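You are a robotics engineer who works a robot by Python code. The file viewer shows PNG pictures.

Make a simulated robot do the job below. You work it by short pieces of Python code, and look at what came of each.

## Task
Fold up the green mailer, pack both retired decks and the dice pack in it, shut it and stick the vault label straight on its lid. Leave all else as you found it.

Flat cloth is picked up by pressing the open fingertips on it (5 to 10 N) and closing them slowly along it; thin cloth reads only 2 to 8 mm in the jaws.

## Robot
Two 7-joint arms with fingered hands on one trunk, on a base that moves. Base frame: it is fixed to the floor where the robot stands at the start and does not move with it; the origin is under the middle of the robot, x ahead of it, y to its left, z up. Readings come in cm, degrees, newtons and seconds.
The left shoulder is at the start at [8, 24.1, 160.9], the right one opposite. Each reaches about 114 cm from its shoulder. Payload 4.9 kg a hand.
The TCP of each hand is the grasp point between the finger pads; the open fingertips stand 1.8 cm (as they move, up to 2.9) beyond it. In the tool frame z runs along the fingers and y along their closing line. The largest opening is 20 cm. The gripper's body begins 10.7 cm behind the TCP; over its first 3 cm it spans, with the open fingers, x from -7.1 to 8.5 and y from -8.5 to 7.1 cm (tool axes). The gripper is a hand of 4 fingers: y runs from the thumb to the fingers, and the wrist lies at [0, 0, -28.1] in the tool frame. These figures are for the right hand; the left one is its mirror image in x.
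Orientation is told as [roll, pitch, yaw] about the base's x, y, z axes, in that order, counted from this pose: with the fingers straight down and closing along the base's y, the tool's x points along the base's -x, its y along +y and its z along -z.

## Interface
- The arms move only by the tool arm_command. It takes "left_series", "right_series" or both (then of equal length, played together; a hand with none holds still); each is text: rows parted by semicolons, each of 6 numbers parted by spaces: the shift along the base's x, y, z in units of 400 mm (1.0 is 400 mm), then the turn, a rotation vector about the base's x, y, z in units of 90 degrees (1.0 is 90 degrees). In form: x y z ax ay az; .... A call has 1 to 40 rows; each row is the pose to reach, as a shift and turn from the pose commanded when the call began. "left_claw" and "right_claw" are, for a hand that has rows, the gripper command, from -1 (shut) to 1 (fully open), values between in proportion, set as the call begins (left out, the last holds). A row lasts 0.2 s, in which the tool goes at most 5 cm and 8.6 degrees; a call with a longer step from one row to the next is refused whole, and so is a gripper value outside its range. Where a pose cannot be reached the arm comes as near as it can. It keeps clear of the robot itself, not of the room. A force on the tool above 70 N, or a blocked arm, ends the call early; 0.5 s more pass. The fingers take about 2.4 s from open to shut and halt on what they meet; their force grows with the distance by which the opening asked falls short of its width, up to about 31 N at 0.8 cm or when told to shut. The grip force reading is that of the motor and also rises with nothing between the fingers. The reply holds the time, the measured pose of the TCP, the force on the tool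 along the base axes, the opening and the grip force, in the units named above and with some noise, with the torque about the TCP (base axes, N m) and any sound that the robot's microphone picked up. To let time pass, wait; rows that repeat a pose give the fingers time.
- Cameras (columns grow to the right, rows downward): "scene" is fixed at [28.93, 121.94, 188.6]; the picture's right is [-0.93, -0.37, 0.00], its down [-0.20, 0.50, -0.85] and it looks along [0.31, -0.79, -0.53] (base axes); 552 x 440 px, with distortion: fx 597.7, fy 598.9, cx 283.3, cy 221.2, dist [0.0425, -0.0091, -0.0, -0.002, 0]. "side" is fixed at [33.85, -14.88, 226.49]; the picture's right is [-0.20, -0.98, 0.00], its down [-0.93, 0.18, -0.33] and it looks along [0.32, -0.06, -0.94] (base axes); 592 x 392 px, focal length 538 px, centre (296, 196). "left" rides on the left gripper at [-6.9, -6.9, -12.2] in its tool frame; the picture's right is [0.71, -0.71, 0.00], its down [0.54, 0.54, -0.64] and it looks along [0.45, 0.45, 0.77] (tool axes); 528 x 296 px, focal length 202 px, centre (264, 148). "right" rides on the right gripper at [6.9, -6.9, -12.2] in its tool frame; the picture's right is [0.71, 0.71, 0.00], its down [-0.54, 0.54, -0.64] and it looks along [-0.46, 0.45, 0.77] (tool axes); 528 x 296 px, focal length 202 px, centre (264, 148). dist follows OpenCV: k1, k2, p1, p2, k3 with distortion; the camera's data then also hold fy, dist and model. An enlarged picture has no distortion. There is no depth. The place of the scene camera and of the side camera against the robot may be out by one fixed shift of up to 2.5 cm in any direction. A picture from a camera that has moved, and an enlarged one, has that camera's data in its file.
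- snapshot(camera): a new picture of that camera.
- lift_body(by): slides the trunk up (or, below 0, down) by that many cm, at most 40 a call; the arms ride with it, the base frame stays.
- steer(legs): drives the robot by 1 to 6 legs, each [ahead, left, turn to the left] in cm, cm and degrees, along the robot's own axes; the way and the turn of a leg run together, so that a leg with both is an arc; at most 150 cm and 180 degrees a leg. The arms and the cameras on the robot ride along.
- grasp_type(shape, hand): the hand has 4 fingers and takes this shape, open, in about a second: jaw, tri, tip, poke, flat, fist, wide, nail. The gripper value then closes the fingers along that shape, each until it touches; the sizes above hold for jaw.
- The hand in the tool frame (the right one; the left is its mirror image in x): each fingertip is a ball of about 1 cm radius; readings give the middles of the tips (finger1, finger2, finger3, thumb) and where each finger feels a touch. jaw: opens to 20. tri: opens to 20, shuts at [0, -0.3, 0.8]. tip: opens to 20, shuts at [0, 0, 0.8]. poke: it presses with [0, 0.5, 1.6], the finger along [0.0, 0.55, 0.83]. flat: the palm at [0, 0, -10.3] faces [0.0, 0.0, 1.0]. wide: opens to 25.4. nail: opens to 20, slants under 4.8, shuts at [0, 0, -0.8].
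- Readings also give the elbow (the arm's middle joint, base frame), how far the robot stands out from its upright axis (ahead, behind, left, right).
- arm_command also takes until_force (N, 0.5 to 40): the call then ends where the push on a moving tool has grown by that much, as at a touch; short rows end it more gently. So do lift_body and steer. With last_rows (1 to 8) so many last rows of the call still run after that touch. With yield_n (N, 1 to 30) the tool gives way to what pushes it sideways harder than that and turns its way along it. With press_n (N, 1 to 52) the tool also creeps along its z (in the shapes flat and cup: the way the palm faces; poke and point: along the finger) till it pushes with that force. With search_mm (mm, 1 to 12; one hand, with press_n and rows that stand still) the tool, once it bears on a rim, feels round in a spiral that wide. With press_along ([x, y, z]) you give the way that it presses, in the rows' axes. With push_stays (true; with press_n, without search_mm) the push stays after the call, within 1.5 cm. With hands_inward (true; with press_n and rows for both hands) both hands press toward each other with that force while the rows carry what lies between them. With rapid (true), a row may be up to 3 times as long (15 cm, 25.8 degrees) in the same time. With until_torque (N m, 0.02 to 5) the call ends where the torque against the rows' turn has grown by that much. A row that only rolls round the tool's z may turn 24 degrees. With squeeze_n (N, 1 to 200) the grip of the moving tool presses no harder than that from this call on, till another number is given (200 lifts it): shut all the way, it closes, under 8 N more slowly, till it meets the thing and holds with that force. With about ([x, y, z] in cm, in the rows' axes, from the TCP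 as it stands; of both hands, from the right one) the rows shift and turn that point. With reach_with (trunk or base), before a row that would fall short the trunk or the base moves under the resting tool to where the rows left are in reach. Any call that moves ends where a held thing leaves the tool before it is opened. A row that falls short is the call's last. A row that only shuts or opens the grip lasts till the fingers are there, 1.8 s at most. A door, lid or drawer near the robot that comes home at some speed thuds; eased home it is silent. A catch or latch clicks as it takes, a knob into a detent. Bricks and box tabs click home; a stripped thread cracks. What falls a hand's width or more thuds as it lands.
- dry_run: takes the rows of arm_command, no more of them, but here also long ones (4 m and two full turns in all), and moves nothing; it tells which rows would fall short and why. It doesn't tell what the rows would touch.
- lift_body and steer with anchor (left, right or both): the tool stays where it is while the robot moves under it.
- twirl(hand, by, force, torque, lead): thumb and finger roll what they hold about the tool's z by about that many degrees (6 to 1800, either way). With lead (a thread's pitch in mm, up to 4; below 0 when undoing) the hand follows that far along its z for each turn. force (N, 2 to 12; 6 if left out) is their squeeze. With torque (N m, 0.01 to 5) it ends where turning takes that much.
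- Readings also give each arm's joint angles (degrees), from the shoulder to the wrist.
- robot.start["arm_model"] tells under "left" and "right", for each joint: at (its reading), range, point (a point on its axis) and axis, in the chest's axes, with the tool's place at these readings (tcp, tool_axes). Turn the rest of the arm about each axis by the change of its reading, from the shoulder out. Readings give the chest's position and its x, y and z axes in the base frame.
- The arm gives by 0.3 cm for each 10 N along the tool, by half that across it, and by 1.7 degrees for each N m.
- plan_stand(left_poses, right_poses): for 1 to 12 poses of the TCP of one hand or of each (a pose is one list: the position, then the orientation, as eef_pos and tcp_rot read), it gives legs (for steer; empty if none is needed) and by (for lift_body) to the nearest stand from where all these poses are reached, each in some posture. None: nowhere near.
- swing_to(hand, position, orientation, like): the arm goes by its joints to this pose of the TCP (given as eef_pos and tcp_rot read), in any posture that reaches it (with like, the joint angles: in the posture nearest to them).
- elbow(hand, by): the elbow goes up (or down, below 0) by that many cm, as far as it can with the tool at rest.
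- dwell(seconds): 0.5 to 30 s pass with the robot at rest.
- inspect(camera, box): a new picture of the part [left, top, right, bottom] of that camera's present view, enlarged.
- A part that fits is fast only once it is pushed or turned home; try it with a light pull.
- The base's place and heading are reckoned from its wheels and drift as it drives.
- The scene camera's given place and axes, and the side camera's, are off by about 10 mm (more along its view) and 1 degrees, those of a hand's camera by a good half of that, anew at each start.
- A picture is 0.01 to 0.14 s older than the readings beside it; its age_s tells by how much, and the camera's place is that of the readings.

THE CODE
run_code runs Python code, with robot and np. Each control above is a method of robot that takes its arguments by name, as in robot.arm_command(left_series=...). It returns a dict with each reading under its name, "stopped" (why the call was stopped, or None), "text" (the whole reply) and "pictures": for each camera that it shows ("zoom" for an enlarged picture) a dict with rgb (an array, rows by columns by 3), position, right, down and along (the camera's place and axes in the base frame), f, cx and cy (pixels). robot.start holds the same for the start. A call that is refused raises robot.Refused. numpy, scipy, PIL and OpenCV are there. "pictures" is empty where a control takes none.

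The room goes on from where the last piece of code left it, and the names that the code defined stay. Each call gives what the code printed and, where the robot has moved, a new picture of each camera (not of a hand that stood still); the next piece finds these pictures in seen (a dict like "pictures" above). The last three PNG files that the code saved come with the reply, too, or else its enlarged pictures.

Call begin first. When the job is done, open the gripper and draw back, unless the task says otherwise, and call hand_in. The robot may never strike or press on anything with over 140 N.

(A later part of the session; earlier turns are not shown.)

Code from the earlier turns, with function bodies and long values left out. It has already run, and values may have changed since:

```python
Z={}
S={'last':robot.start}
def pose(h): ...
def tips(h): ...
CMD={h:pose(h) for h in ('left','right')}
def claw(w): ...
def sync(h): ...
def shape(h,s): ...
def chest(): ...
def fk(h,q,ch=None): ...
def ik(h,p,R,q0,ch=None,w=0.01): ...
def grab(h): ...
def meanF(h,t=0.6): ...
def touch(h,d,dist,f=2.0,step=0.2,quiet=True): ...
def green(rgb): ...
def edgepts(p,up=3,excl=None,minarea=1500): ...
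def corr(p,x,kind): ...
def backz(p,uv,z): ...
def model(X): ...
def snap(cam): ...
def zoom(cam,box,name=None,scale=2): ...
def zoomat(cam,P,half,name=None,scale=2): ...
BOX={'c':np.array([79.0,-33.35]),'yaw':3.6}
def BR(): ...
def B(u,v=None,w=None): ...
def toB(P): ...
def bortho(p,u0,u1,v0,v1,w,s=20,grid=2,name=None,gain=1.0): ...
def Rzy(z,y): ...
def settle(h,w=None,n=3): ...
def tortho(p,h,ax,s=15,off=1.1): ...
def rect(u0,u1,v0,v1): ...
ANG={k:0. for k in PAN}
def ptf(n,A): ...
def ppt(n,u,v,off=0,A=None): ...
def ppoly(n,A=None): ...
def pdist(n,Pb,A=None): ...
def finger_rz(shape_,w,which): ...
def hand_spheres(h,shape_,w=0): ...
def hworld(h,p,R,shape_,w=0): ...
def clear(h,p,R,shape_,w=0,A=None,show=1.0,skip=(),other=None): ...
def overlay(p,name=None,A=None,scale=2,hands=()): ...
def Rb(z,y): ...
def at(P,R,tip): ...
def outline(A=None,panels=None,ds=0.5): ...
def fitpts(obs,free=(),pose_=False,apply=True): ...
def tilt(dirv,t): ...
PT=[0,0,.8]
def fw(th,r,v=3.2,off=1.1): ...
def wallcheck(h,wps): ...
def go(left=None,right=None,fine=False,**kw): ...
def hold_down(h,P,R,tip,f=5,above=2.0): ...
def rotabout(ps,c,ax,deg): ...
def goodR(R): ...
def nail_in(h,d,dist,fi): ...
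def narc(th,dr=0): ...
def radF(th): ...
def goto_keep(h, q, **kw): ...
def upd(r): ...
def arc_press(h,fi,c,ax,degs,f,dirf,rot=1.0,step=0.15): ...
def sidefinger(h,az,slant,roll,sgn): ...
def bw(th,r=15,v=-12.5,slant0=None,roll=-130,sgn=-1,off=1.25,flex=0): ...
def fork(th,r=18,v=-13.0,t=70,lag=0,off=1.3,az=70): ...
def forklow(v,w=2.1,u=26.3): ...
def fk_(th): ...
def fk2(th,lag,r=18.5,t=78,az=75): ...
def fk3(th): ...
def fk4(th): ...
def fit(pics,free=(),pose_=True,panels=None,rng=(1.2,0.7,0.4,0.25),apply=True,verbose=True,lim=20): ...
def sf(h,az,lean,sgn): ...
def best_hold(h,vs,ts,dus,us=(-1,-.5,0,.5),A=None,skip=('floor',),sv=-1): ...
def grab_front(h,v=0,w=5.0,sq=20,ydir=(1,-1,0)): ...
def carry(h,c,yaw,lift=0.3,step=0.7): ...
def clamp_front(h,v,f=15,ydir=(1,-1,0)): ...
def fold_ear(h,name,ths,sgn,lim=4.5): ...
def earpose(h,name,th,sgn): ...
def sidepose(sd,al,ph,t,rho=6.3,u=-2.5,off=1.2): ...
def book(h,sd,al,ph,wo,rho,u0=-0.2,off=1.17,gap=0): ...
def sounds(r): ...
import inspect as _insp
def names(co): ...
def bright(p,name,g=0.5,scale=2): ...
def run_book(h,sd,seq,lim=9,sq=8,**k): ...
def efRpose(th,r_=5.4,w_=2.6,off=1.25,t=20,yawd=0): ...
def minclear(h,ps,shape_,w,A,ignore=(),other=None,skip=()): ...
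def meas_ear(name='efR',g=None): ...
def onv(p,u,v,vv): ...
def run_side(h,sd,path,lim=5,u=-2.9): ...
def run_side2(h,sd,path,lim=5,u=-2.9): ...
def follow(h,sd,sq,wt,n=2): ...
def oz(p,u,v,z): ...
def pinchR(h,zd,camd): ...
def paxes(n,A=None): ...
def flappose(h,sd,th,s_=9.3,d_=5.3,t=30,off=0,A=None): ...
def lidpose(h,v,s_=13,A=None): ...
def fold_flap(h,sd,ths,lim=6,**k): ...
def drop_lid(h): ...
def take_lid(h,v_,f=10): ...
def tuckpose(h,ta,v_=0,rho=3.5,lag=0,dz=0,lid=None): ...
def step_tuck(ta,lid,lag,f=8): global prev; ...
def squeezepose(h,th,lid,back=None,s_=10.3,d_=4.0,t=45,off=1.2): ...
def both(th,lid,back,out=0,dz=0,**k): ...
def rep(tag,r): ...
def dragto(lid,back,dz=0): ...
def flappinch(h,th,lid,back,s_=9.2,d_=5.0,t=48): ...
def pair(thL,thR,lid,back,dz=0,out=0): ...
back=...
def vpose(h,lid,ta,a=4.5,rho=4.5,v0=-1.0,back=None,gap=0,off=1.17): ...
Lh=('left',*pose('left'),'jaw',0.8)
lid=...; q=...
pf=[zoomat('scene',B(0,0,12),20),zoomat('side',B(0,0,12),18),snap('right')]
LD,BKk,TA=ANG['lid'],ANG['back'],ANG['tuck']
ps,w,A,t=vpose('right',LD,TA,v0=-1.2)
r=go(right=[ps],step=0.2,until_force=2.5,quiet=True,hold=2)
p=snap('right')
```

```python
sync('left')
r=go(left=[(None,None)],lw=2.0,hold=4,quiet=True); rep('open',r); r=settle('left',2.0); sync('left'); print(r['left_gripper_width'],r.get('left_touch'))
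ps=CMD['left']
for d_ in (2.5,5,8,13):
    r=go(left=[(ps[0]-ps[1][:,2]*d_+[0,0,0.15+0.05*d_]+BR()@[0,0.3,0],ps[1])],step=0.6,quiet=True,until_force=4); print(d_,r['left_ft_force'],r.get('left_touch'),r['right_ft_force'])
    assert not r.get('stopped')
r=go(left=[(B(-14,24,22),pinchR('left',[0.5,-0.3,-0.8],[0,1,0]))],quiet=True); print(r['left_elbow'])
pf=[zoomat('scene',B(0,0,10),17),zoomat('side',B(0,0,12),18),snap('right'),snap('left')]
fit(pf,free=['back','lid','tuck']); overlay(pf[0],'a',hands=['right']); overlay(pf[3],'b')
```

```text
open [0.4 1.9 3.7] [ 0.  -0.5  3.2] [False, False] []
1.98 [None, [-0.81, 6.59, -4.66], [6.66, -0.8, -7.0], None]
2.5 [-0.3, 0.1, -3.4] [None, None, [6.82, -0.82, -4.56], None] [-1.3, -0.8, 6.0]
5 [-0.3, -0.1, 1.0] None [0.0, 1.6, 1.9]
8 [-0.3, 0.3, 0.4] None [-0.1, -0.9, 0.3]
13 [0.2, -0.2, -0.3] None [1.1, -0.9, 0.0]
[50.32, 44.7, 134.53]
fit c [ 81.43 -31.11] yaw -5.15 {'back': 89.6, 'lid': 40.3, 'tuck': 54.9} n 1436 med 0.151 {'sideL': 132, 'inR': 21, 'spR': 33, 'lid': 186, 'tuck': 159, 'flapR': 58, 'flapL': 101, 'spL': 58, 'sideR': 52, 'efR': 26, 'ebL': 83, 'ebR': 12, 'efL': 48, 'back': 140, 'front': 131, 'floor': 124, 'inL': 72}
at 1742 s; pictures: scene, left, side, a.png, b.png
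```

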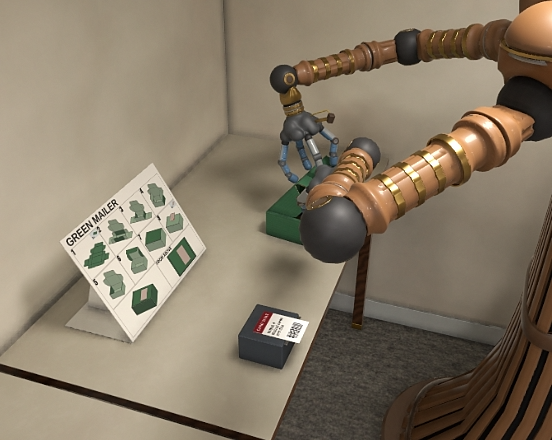

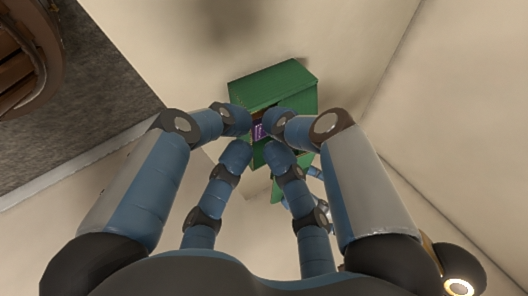

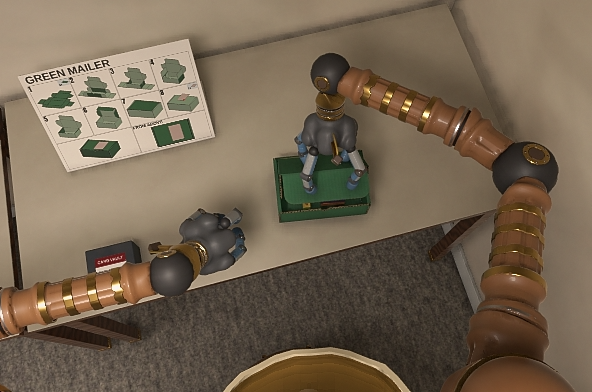

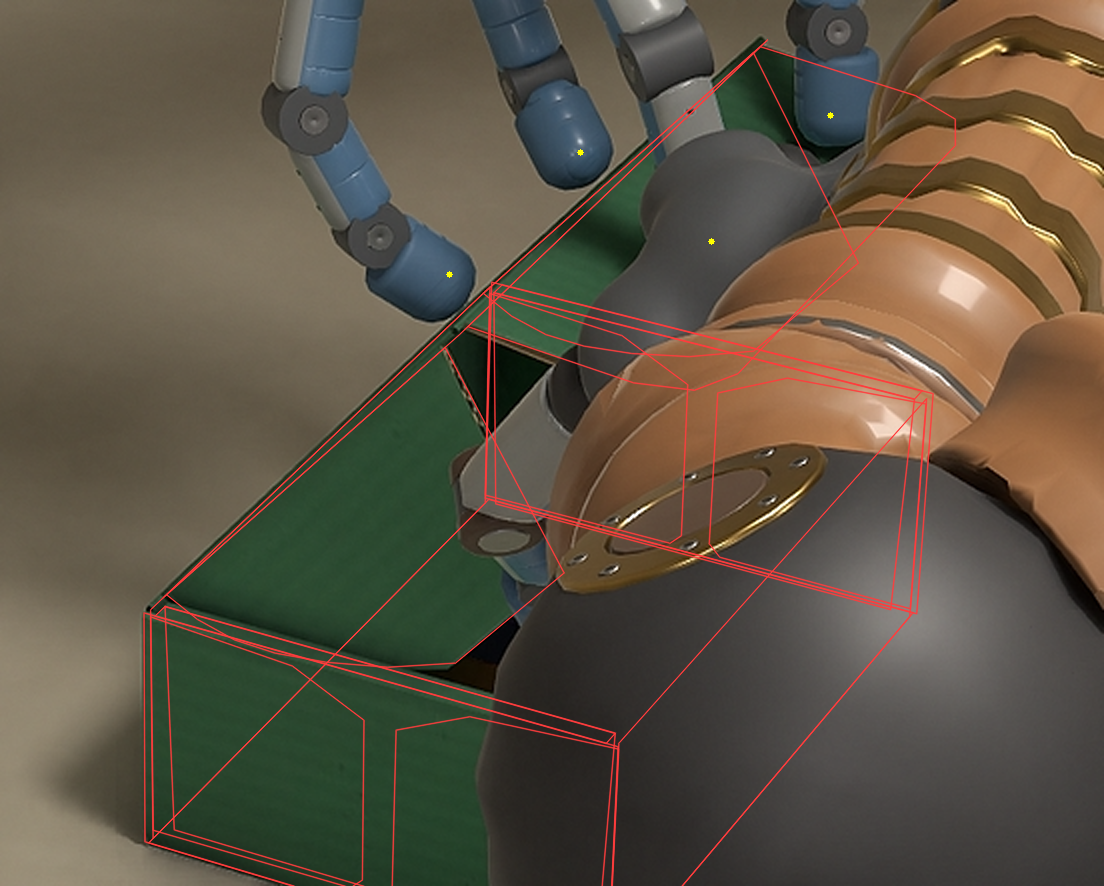

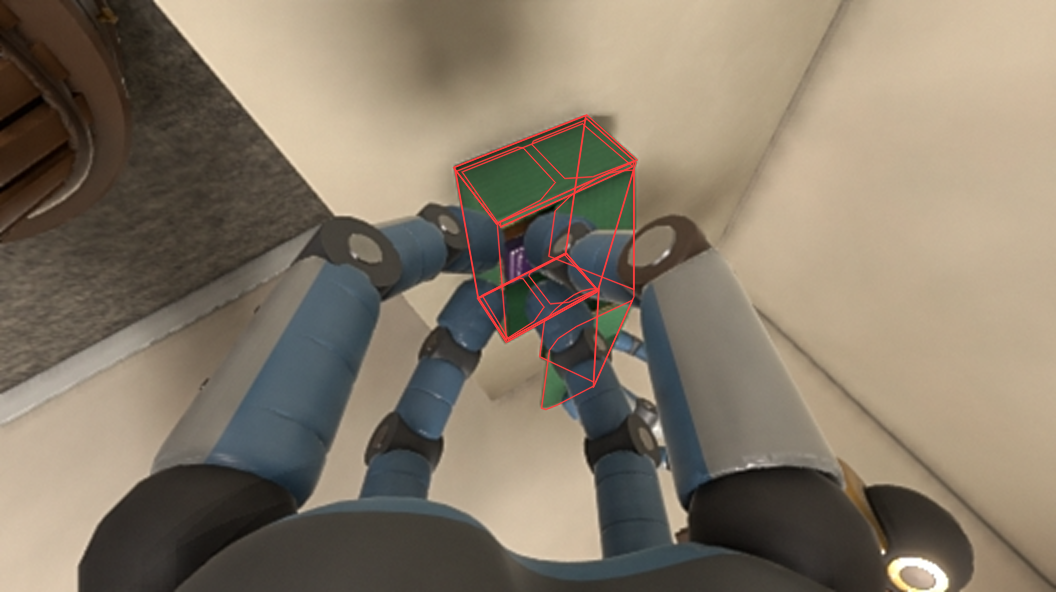

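```python
Rv=pinchR('left',[0,-0.55,-0.83],[0,1,0])
print(clear('left',B(-7.3,21,9.5),Rv,'jaw',12,show=3))
r=go(left=[(B(-9,25,18),Rv),(B(-7.3,21,9.5),Rv)],lw=12,quiet=True,fine=True,until_force=5); print(r['left_elbow'],sounds(r))
def run_v(seq,lim=12,**k):
    for lid,ta,rho in seq:
        ps,w,A,t=vpose('right',lid,ta,rho=rho,v0=-1.0,**k)
        for n in range(2):
            r=go(right=[ps],rw=w,step=0.4,astep=2.5,until_force=lim,squeeze_n=25,quiet=True,hold=2)
            if 'left the tool' not in str(r.get('stopped')): break
        t_=r.get('right_touch'); print(lid,ta,'w %.1f/%.1f'%(w,r['right_gripper_width']),'gf',r['right_finger_force'],(BR().T@r['right_ft_force']).round(1),t_ and [int(bool(x)) for x in t_],sounds(r))
        if r.get('stopped'): return False
    return True
ok=run_v([(42,63,4.5),(45,72,4.5),(47,82,4.5),(50,92,4.5),(52,100,4.5),(54,106,4.5)],back=89)
ANG.update(lid=54,tuck=104,back=88.5)
pf=[zoomat('scene',B(0,0,10),17),zoomat('side',B(0,0,12),18),snap('right'),zoomat('left',B(-2,10,10),14)]
fit(pf,free=['back','lid','tuck'],apply=False); overlay(pf[3],'b',hands=['right']); overlay(pf[1],'a')
```

```text
[]
[56.33, 38.17, 132.98] []
42 63 w 10.6/10.5 gf 0.1 [ 0.4 -0.2  2.6] [1, 1, 0, 0] []
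45 72 w 10.2/10.2 gf 0.0 [-0.6  0.7  1.7] [1, 0, 0, 0] []
47 82 w 9.8/9.9 gf 0.1 [-1.6 -0.2  2. ] [1, 0, 0, 1] []
R [ 78.07 -31.8  100.5 ] [  3.4  -3.6 -50.4] F [-0.8, -0.7, 0.7] w 9.38 gf 0.0 el [ 55. -67. 134.]
    left_mean force: [0.01, -0.02, -0.47] | right_mean force: [-1.43, -1.27, 2.01] | right_touch: [-, -, -, [-0.57, -5.86, 1.93]] | right joints allow a turn about the tool's z of: [170.0, -200.0] | stopped in row 6 (right hand): the held thing left the tool; the commanded pose is now the measured one
   STOPPED: stopped in row 6 (right hand): the held thing left the tool; the commanded pose is now the measured one
50 92 w 9.2/9.2 gf 0.0 [-0.7  1.   1.8] [1, 0, 0, 0] []
52 100 w 8.7/8.9 gf 0.1 [-0.6 -0.1  0.6] [1, 0, 0, 0] []
54 106 w 8.3/8.8 gf 0.0 [-0.8 -0.7  2.6] [1, 0, 0, 0] []
fit c [ 82.87 -31.59] yaw -5.32 {'back': 84.1, 'lid': 67.9, 'tuck': 104.9} n 955 med 0.162 {'sideL': 59, 'inR': 28, 'spR': 18, 'lid': 210, 'tuck': 90, 'flapR': 60, 'flapL': 69, 'spL': 35, 'sideR': 30, 'efR': 25, 'ebR': 6, 'ebL': 34, 'efL': 38, 'back': 110, 'front': 41, 'floor': 30, 'inL': 72}
at 1761 s; pictures: scene, right, left, side, b.png, a.png
```

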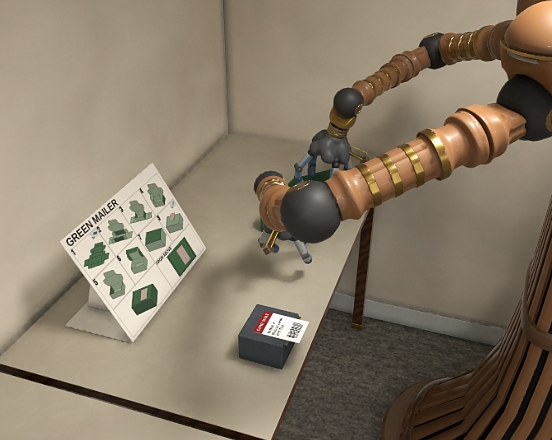

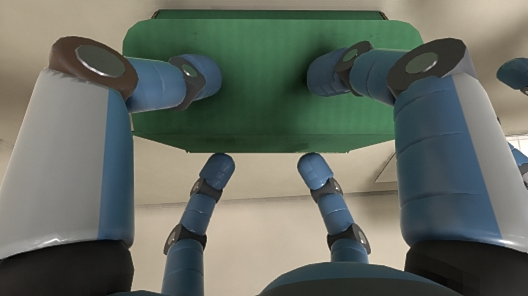

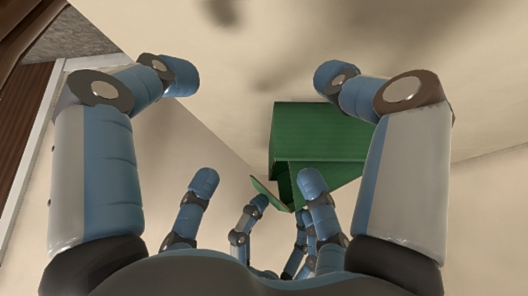

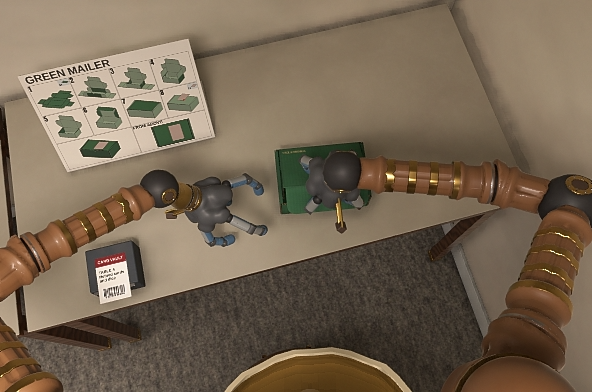

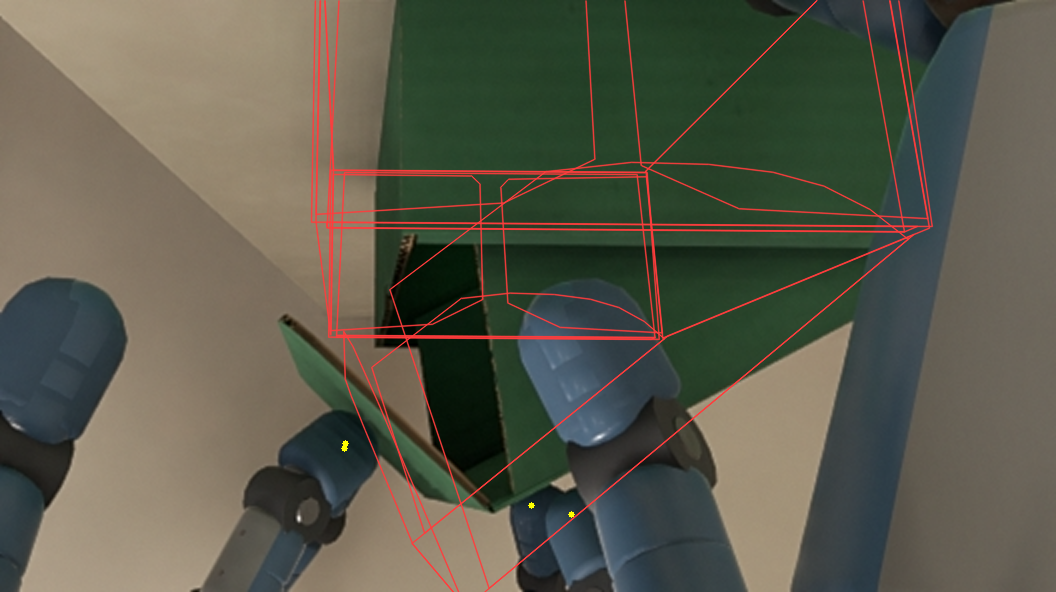

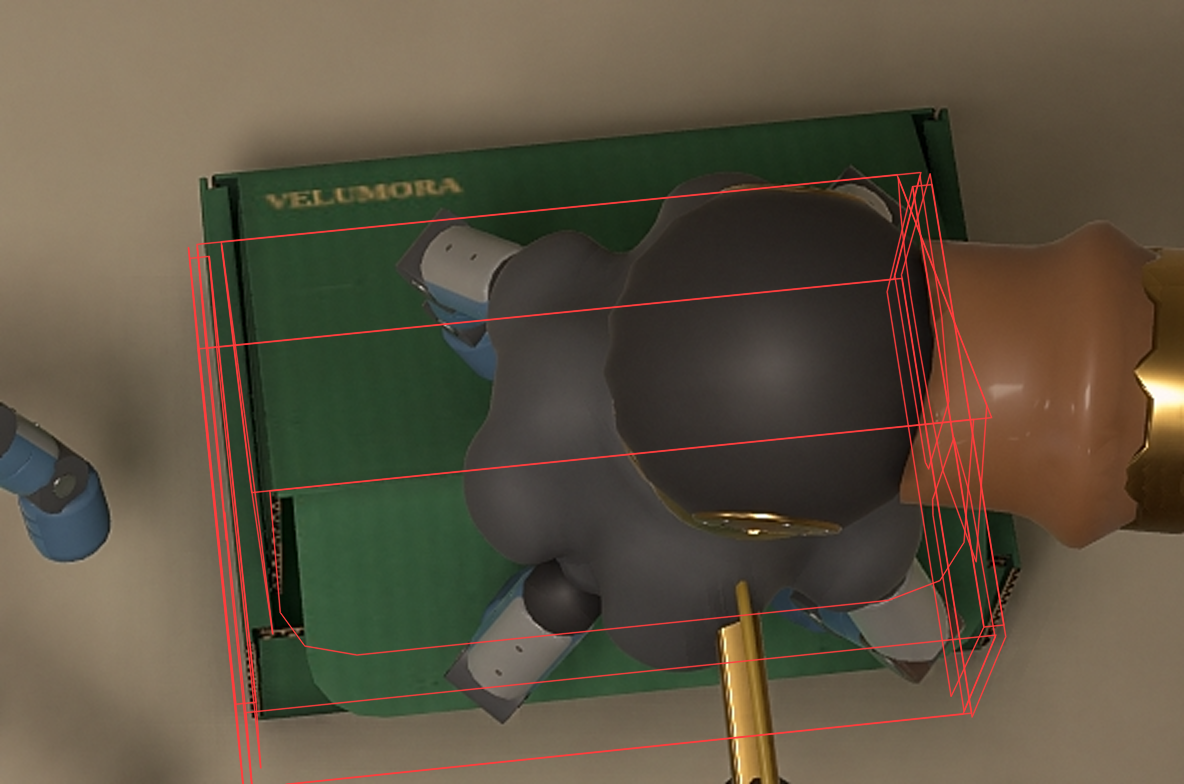

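```python
BOX['c']=np.array([83.2,-31.6]); ANG.update(lid=61,tuck=72,back=89,flapL=89,flapR=89)
fit(pf,free=['back','lid','tuck'],rng=(1.5,1.0,.6,.3)); overlay(pf[3],'b',hands=['right']); overlay(pf[1],'a')
print(ppt('tuck',38.45,0,-0.14),ppt('lid',30.95,0),toB(tips('right')))
```

```text
fit c [ 83.62 -31.91] yaw -5.31 {'back': 89.9, 'lid': 62.6, 'tuck': 69.9} n 1261 med 0.122 {'inR': 23, 'spR': 31, 'lid': 197, 'tuck': 126, 'flapR': 63, 'flapL': 59, 'spL': 44, 'sideR': 56, 'efR': 33, 'ebL': 37, 'ebR': 8, 'floor': 147, 'efL': 46, 'back': 111, 'front': 179, 'sideL': 82, 'inL': 19}
[-11.26   0.    10.35] [-5.63  0.   15.3 ] [[-9.19  3.04 13.59]
 [-1.98  3.21 15.74]
 [-1.96 -4.23 15.71]
 [-9.24 -4.41 13.62]]
at 1761 s; pictures: b.png, a.png
```

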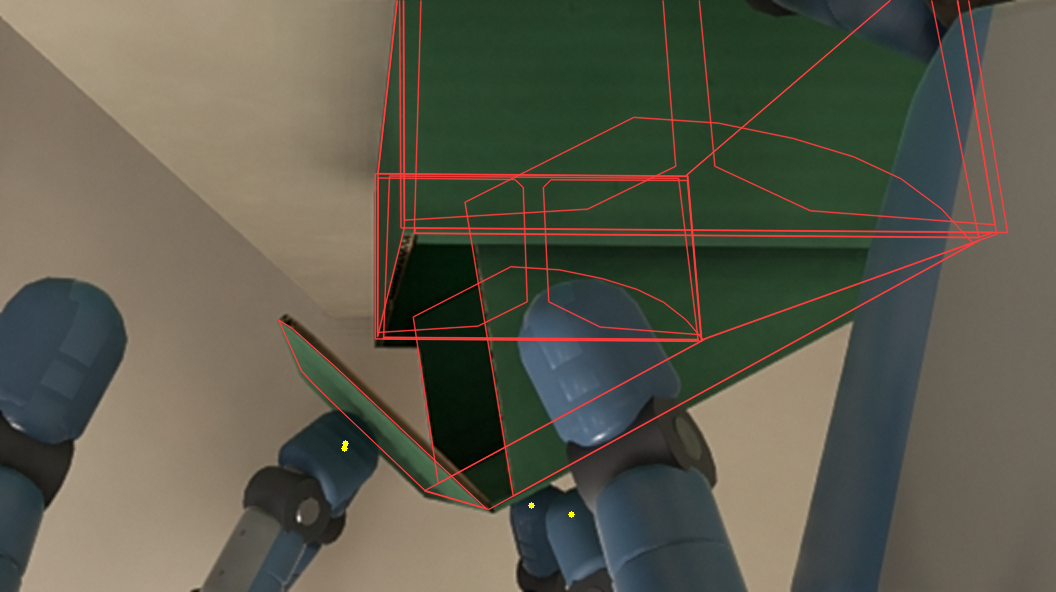

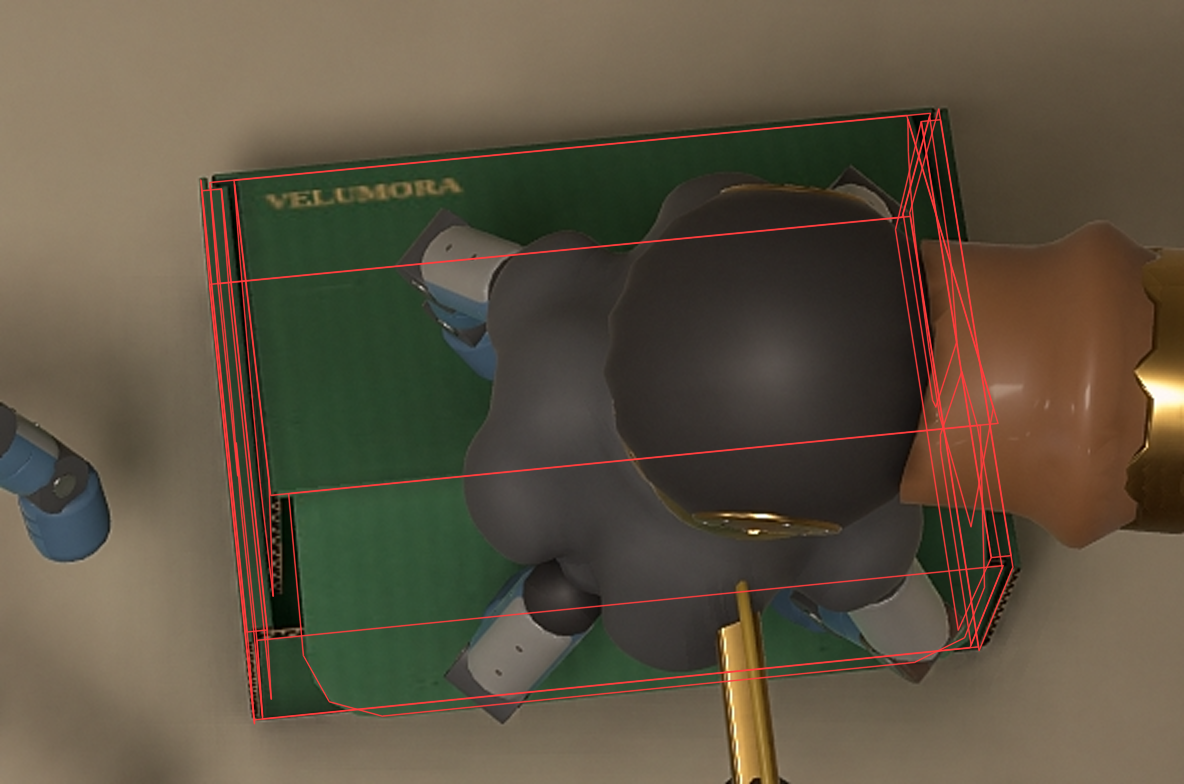

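```python
sync('right')
r=go(right=[CMD['right'][0]+BR()@[-0.8,0,2.5],(B(-1,0,27),tilt([1,1,0],0))],step=1.0,quiet=True); print(sounds(r))
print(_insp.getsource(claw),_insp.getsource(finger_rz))
r=shape('right','wide'); print(r['right_gripper_width'],r['right_fingertips'])
WT=[]
for c_ in (0.85,0.7,0.55,1.0):
    for k in range(2): r=upd(robot.arm_command(right_series='0 0 0 0 0 0;0 0 0 0 0 0;0 0 0 0 0 0',right_claw=c_))
    T=np.array(r['right_fingertips']); WT.append((c_,np.hypot(T[:,0],T[:,1]).mean(),T[:,2].mean())); print(c_,r['right_gripper_width'],WT[-1])
ANG.update(lid=52,tuck=56)
pf=[zoomat('scene',B(0,0,10),17),zoomat('side',B(0,0,12),18),snap('right'),zoomat('left',B(-2,10,10),14)]
fit(pf,free=['back','lid','tuck'],rng=(2.5,1.5,1.0,.6,.3)); overlay(pf[3],'b',hands=['right']); overlay(pf[0],'a')
```

```text
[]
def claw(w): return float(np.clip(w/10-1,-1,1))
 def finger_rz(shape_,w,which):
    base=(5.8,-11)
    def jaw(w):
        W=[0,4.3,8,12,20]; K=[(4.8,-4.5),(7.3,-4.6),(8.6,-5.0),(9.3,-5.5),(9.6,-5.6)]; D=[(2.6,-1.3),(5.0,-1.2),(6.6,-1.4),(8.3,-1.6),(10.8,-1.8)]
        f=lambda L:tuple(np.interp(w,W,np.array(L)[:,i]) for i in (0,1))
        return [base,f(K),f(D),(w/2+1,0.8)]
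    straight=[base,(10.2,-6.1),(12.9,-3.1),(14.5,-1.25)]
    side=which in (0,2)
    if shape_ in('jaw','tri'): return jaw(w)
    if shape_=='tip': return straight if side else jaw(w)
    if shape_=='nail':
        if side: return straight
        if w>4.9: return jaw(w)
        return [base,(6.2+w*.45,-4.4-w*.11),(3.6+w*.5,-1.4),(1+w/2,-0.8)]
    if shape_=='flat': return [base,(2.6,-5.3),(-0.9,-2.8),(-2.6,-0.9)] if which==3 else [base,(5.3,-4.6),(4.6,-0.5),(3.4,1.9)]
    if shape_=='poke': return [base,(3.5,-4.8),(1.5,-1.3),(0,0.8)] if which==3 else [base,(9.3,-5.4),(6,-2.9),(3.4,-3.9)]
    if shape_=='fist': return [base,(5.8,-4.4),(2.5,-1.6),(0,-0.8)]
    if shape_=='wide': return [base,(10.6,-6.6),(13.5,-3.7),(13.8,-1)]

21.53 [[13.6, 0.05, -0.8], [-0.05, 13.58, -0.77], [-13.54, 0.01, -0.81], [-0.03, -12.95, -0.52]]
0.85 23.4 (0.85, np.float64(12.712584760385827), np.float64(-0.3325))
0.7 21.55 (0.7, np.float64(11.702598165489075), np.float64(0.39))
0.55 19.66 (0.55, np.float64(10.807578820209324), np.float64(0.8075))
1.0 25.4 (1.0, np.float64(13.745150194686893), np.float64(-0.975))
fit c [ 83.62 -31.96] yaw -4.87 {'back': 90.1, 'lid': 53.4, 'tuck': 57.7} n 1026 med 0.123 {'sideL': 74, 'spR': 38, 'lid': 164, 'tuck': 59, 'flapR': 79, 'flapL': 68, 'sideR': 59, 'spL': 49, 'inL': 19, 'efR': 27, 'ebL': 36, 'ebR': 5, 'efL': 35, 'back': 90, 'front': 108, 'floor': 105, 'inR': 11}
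at 1774 s; pictures: scene, right, side, b.png, a.png
```

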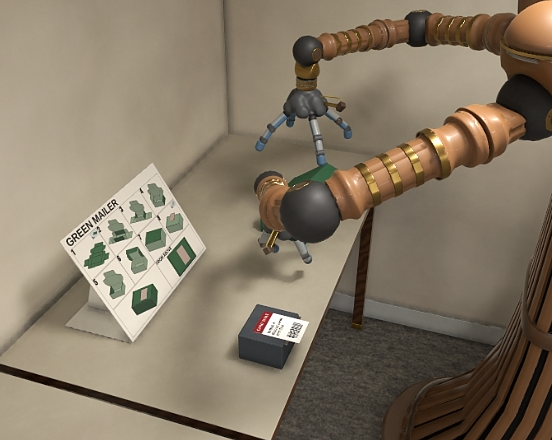

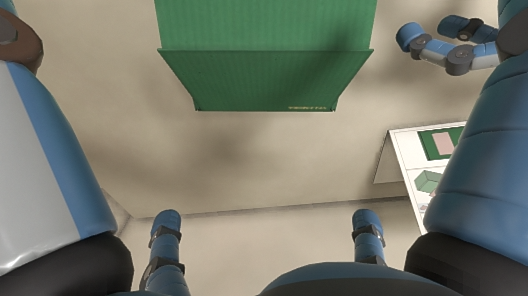

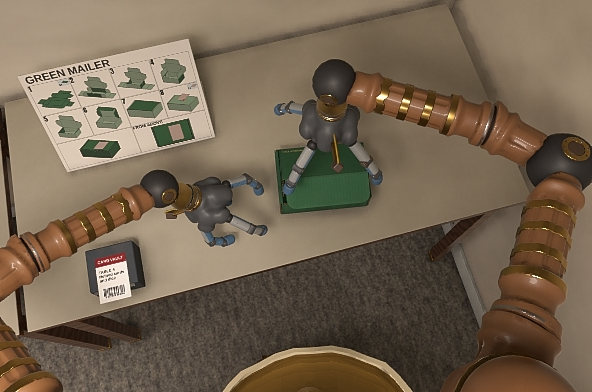

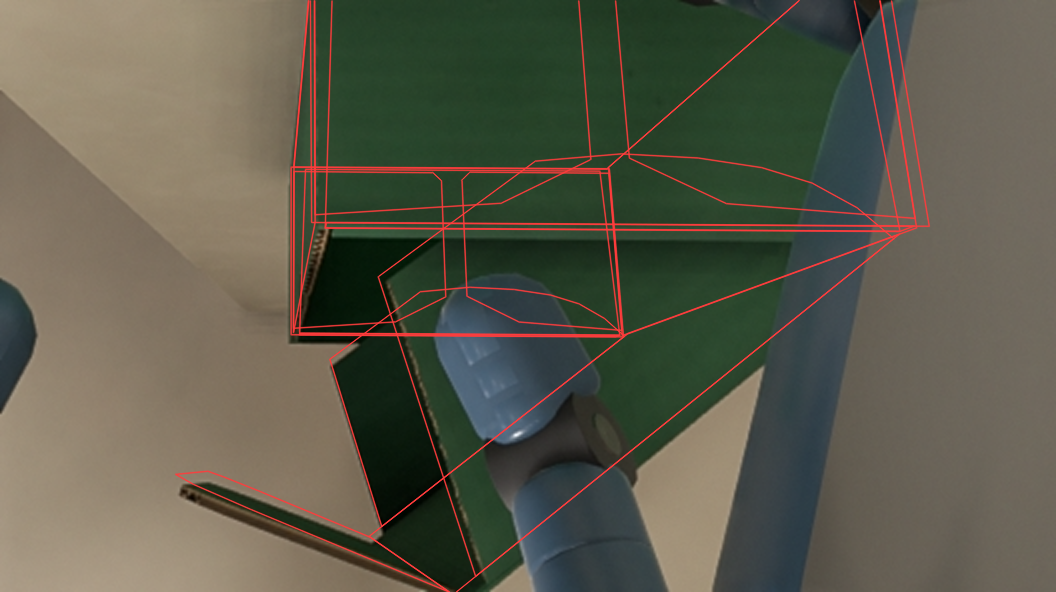

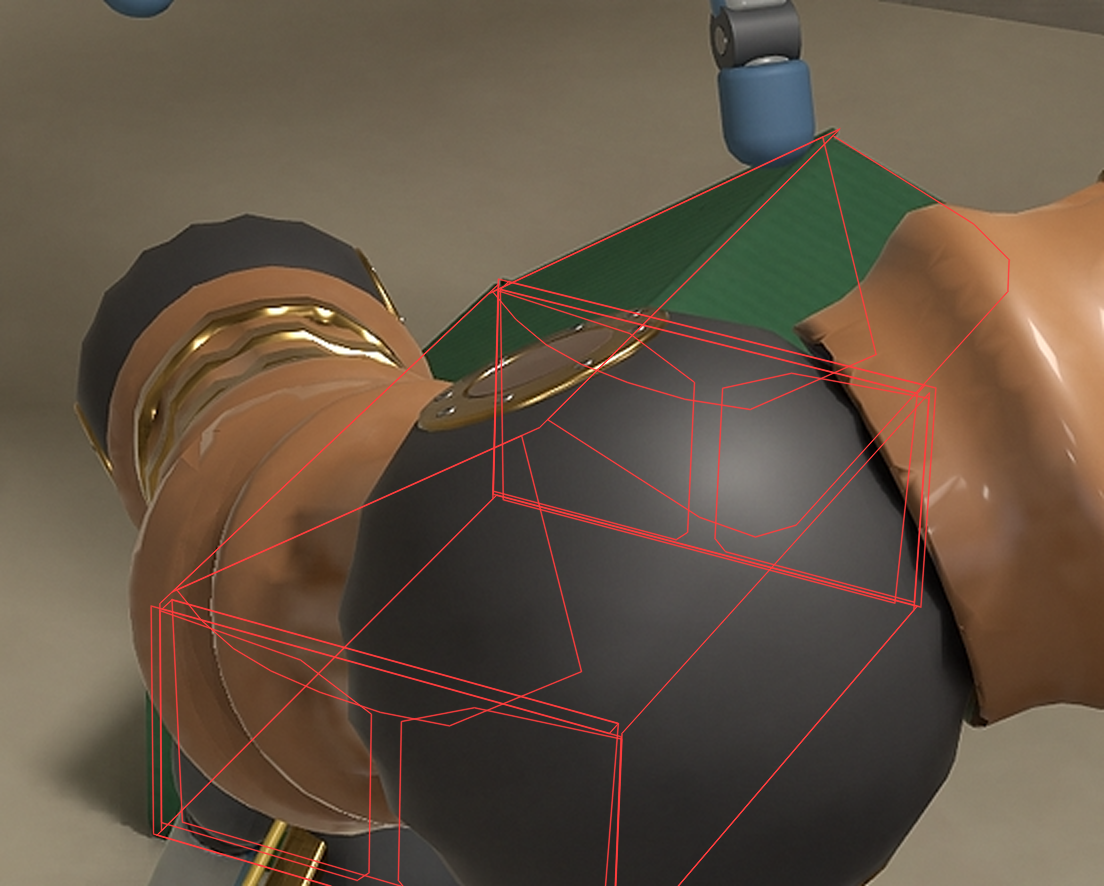

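```python
WTa=np.array(sorted(WT))
def wpose(lid,ta,rho=3.4,wb=7.7,ub=8.85,v0=0,back=90):
    A={'lid':lid,'tuck':ta,'back':back}
    Pt=ppt('tuck',30.95+rho,v0,-1.17,A); Pb=np.array([ub,v0,wb])
    d=Pt-Pb; D=np.linalg.norm(d); d/=D; z=np.array([-d[2],0,d[0]])
    if z[2]>0: z=-z
    c_=np.interp(D/np.sqrt(2),WTa[:,1],WTa[:,0]); zt=np.interp(c_,WTa[:,0],WTa[:,2])
    return at(B((Pb+Pt)/2),pinchR('right',z,d),[0,0,zt]),c_,A,np.degrees(np.arctan2(z[0],-z[2])),D
q=S['last']['right_joint angles']
for lid,ta in [(54,57),(58,62),(58,80),(57,108),(65,107),(70,104)]:
    ps,c_,A,t,D=wpose(lid,ta); q,e,el=ik('right',*ps,q)
    print(lid,ta,'D %.2f claw %.2f tilt %.0f'%(D,c_,t),round(e,2),q.round(0),ppt('tuck',38.45,0,-0.14,A).round(2),[c for c in clear('right',*ps,'wide',0,A,show=0.6) if 'tip' not in c[2]])
ps,c_,A,t,D=wpose(58,62,ub=9.15); print(D)
r=go(right=[(ps[0]+[0,0,7],ps[1]),(ps[0]+[0,0,3.0],ps[1])],step=1.0,quiet=True,fine=True,until_force=3); print(sounds(r),r.get('right_touch')); print(toB(tips('right')))
pz=zoomat('side',B(0,0,12),18); overlay(pz,'a',hands=['right'])
```

```text
54 57 D 19.34 claw 0.99 tilt -29 0.03 [ 28.  68. -93.  61.  90. -99.  -5.] [-11.53   0.    14.64] []
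58 62 D 19.16 claw 0.97 tilt -24 0.0 [ 31.  68. -94.  67.  87. -96.  -2.] [-11.63   0.    12.7 ] []
58 80 D 18.39 claw 0.89 tilt -22 0.0 [ 32.  68. -94.  69.  86. -94.  -1.] [-10.19   0.    10.85] []
57 108 D 16.84 claw 0.73 tilt -20 0.0 [ 32.  68. -94.  69.  85. -93.  -1.] [-7.    0.    9.34] [(0.5, 'lid', 'f0.1'), (0.5, 'lid', 'f3.1'), (0.5, 'tuck', 'f0.1'), (0.5, 'tuck', 'f3.1')]
65 107 D 16.86 claw 0.73 tilt -13 0.01 [ 36.  67. -96.  78.  79. -88.   4.] [-7.12  0.    7.3 ] [(0.5, 'lid', 'f0.1'), (0.5, 'lid', 'f3.1'), (0.5, 'tuck', 'f0.1'), (0.5, 'tuck', 'f3.1')]
70 104 D 17.00 claw 0.75 tilt -9 0.0 [ 38.  67. -98.  83.  75. -85.   7.] [-7.37  0.    6.05] [(0.6, 'lid', 'f0.1'), (0.6, 'lid', 'f3.1'), (0.6, 'tuck', 'f0.1'), (0.6, 'tuck', 'f3.1')]
19.43760658607848
[] None
[[-8.63  9.76 18.41]
 [ 9.11  9.78 10.42]
 [ 9.24 -9.66 10.52]
 [-8.42 -9.61 18.74]]
at 1781 s; pictures: scene, right, side, a.png
```

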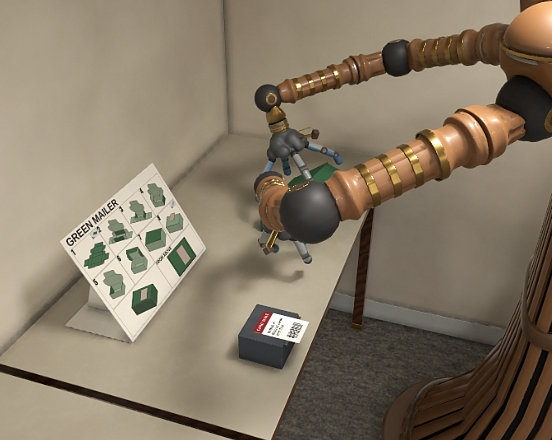

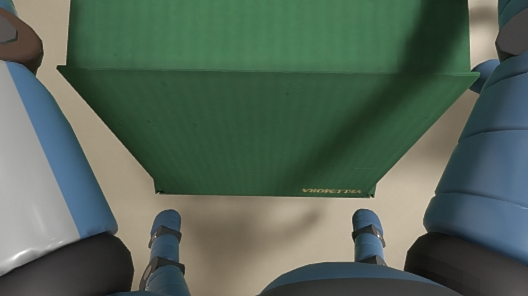

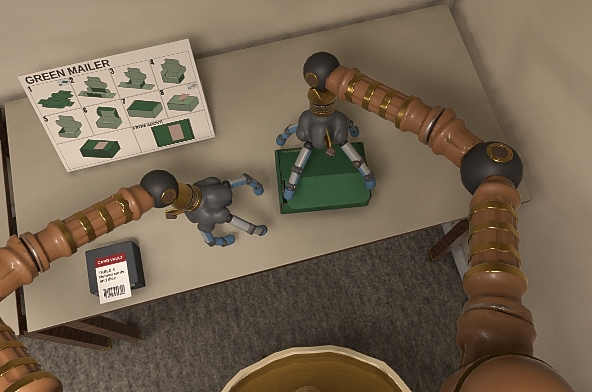

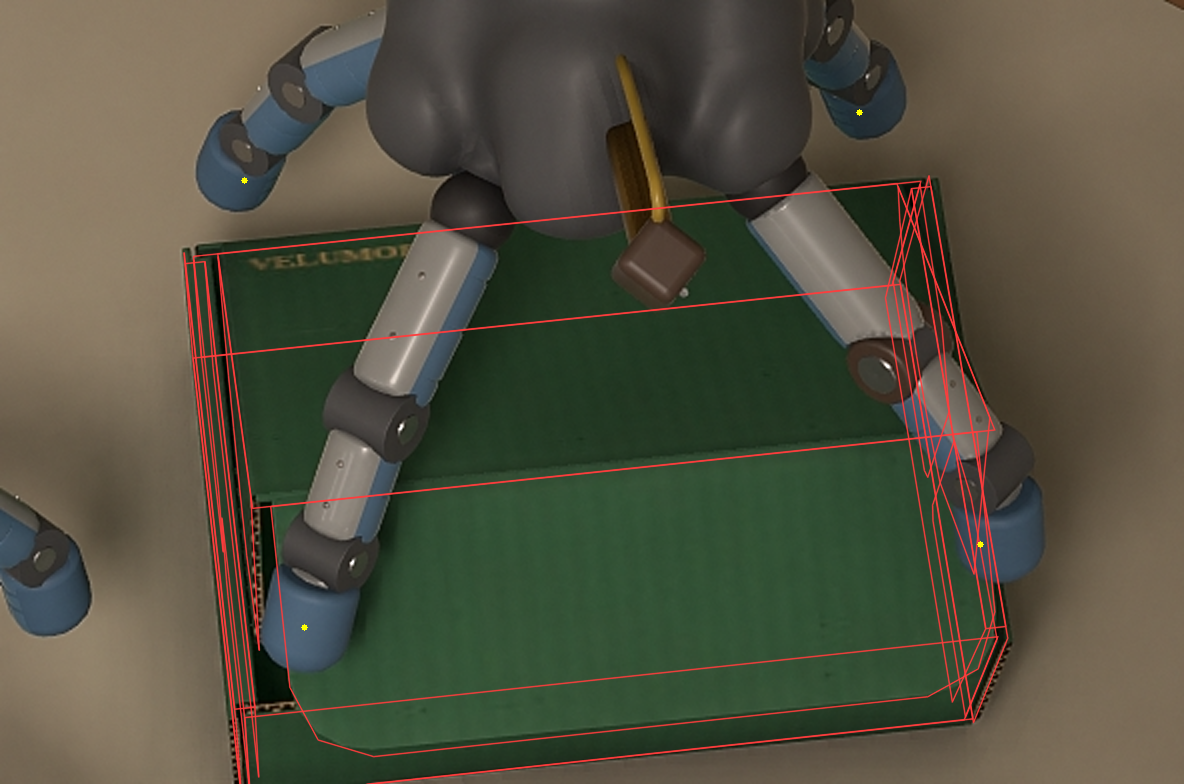

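```python
def run_w(seq,lim=12,**k):
    for lid,ta in seq:
        ps,c_,A,t,D=wpose(lid,ta,v0=0.1,**k)
        for n in range(2):
            r=go(right=[ps],rw=(c_+1)*10,step=0.3,astep=1.5,until_force=lim,squeeze_n=25,quiet=True,hold=3)
            if 'left the tool' not in str(r.get('stopped')): break
        t_=r.get('right_touch'); T=toB(tips('right')); print(lid,ta,'w %.1f/%.1f'%((c_+1)*12.7,r['right_gripper_width']),'gf',r['right_finger_force'],(BR().T@r['right_ft_force']).round(1),t_ and [int(bool(x)) for x in t_],T[[0,3]].mean(0)[[0,2]],T[[1,2]].mean(0)[[0,2]],sounds(r))
        if r.get('stopped'): return False
    return True
ok=run_w([(58,62)],ub=9.15) and run_w([(58,68),(58,76),(58,84)])
ANG.update(lid=59,tuck=82)
pf=[zoomat('side',B(0,0,12),18),snap('right'),zoomat('left',B(-2,10,11),13)]
fit(pf,free=['back','lid','tuck'],apply=False); overlay(pf[2],'b',hands=['right'])
```

```text
58 62 w 25.4/25.4 gf 0.1 [-0.6  0.2  1. ] [1, 0, 0, 1] [-8.61 15.88] [9.06 7.72] []
58 68 w 24.7/24.9 gf 4.8 [1.  0.6 1.9] [1, 1, 1, 1] [-8.31 15.31] [8.84 7.6 ] []
58 76 w 24.3/24.3 gf 3.1 [ 2.  -0.2  2.8] [1, 1, 1, 1] [-8.31 14.82] [8.74 7.63] []
58 84 w 23.8/24.2 gf 5.1 [-0.7  1.4  1.4] [1, 1, 1, 1] [-8.12 14.47] [8.84 7.55] []
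fit c [ 83.64 -31.92] yaw -5.27 {'back': 90.3, 'lid': 59.5, 'tuck': 68.8} n 827 med 0.100 {'sideL': 56, 'inR': 11, 'spR': 33, 'lid': 119, 'tuck': 60, 'flapR': 38, 'flapL': 47, 'spL': 43, 'sideR': 55, 'efR': 29, 'ebL': 32, 'ebR': 5, 'efL': 23, 'back': 59, 'front': 114, 'floor': 91, 'inL': 12}
at 1788 s; pictures: scene, right, side, b.png
```

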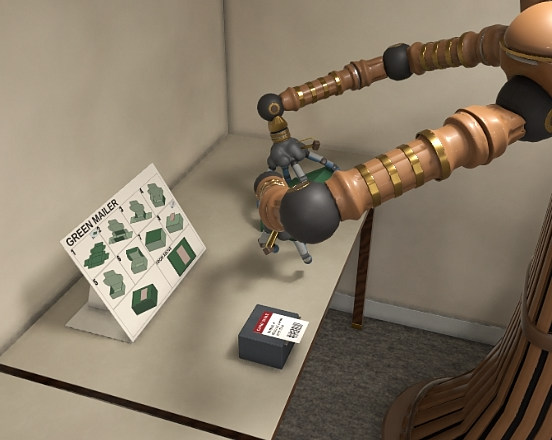

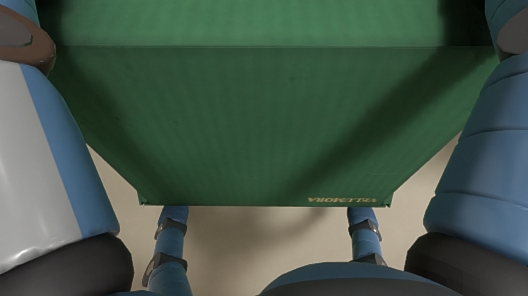

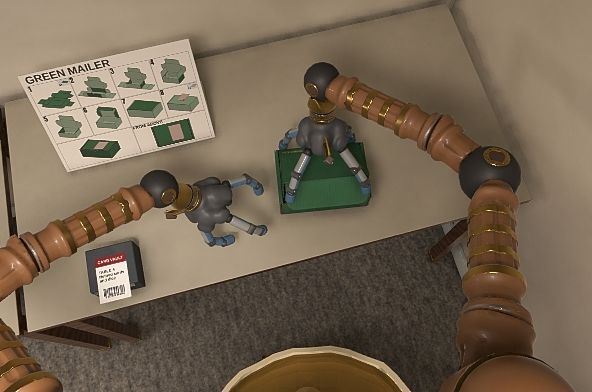

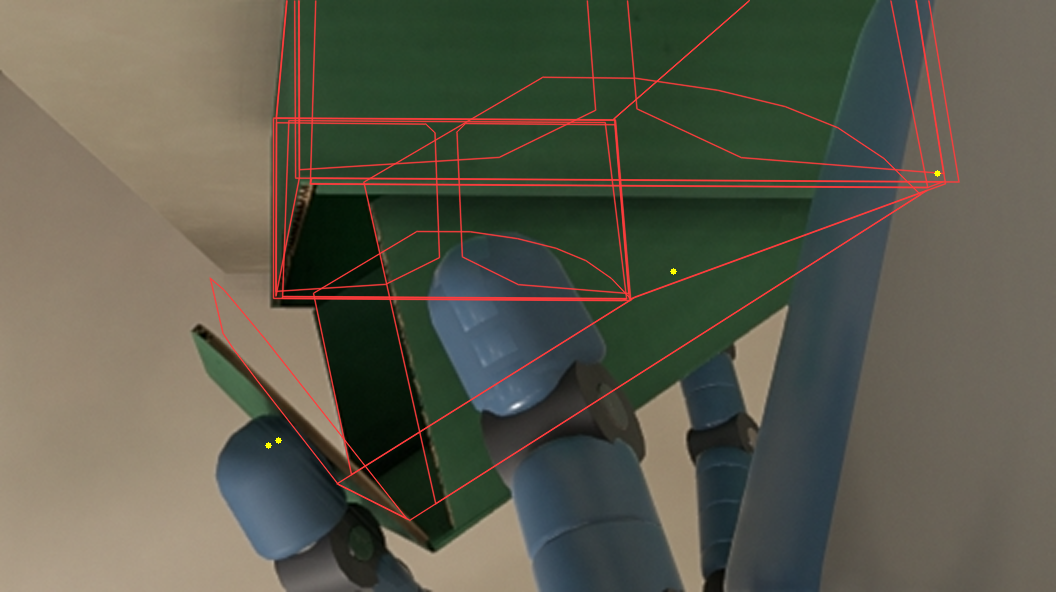

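```python
ok=run_w([(58.5,92),(58.5,100),(58.5,108)])
ANG.update(lid=56,tuck=100)
pz=zoomat('left',B(-3,10,11),12); pf=[zoomat('side',B(0,0,12),18),pz]
fit(pf,free=['lid','tuck'],apply=False,pose_=False); overlay(pz,'b',hands=['right']); Z['b']=pz
```

```text
58.5 92 w 23.2/24.0 gf 4.4 [-0.8  1.3  1. ] [1, 1, 1, 1] [-8.15 14.33] [8.66 7.76] []
58.5 100 w 22.6/23.2 gf 16.4 [2.1 0.6 4.8] [1, 1, 1, 1] [-7.28 13.54] [8.63 7.79] []
58.5 108 w 22.0/22.2 gf 11.1 [-2.4 -1.2  5.2] [1, 1, 1, 1] [-7.21 13.45] [8.62 7.99] []
fit c [ 83.62 -31.96] yaw -4.87 {'lid': 56.5, 'tuck': 100.5} n 755 med 0.097 {'sideL': 48, 'inR': 7, 'spR': 30, 'lid': 66, 'tuck': 103, 'flapR': 22, 'flapL': 38, 'spL': 37, 'sideR': 55, 'efR': 30, 'ebL': 29, 'ebR': 3, 'efL': 23, 'back': 30, 'front': 137, 'floor': 88, 'inL': 9}
at 1792 s; pictures: scene, right, side, b.png
```

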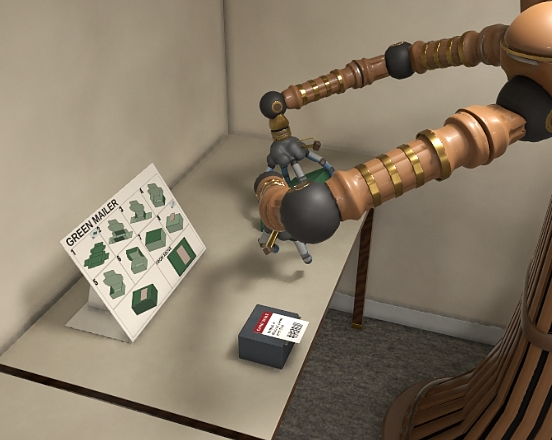

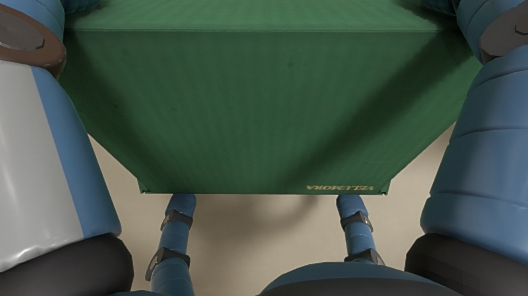

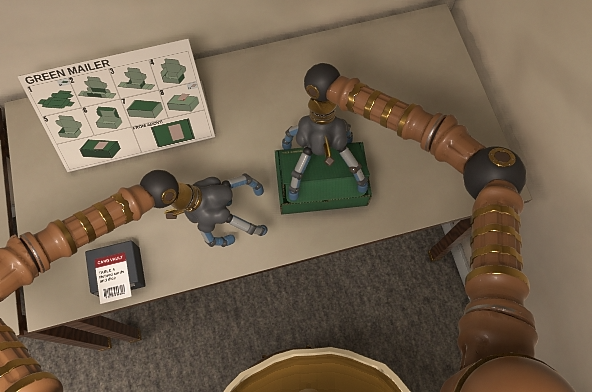

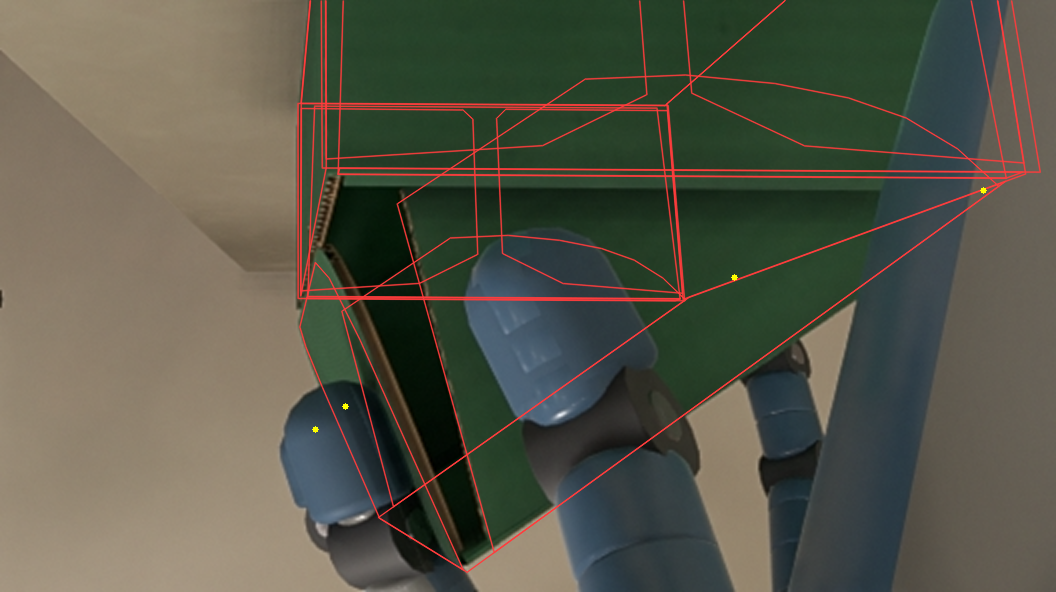

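```python
ok=run_w([(58.5,115)])
ANG.update(lid=56,tuck=108)
pz=zoomat('left',B(-7,9,10),5); pf=[zoomat('side',B(0,0,12),18),zoomat('left',B(-3,10,11),12)]
fit(pf,free=['lid','tuck'],apply=False,pose_=False); bright(pz,'b',0.6); overlay(pf[1],'a')
```

```text
58.5 115 w 21.4/23.1 gf 25.0 [-3.1 -0.9  6.1] [1, 1, 1, 1] [-7.03 13.55] [8.86 8.27] []
fit c [ 83.87 -31.96] yaw -4.87 {'lid': 55.6, 'tuck': 99.6} n 762 med 0.086 {'sideL': 46, 'inR': 9, 'spR': 33, 'lid': 57, 'tuck': 77, 'flapR': 25, 'flapL': 38, 'spL': 37, 'sideR': 58, 'efR': 28, 'ebL': 29, 'ebR': 4, 'efL': 25, 'back': 31, 'front': 162, 'floor': 94, 'inL': 9}
at 1794 s; pictures: scene, right, side, b.png, a.png
```

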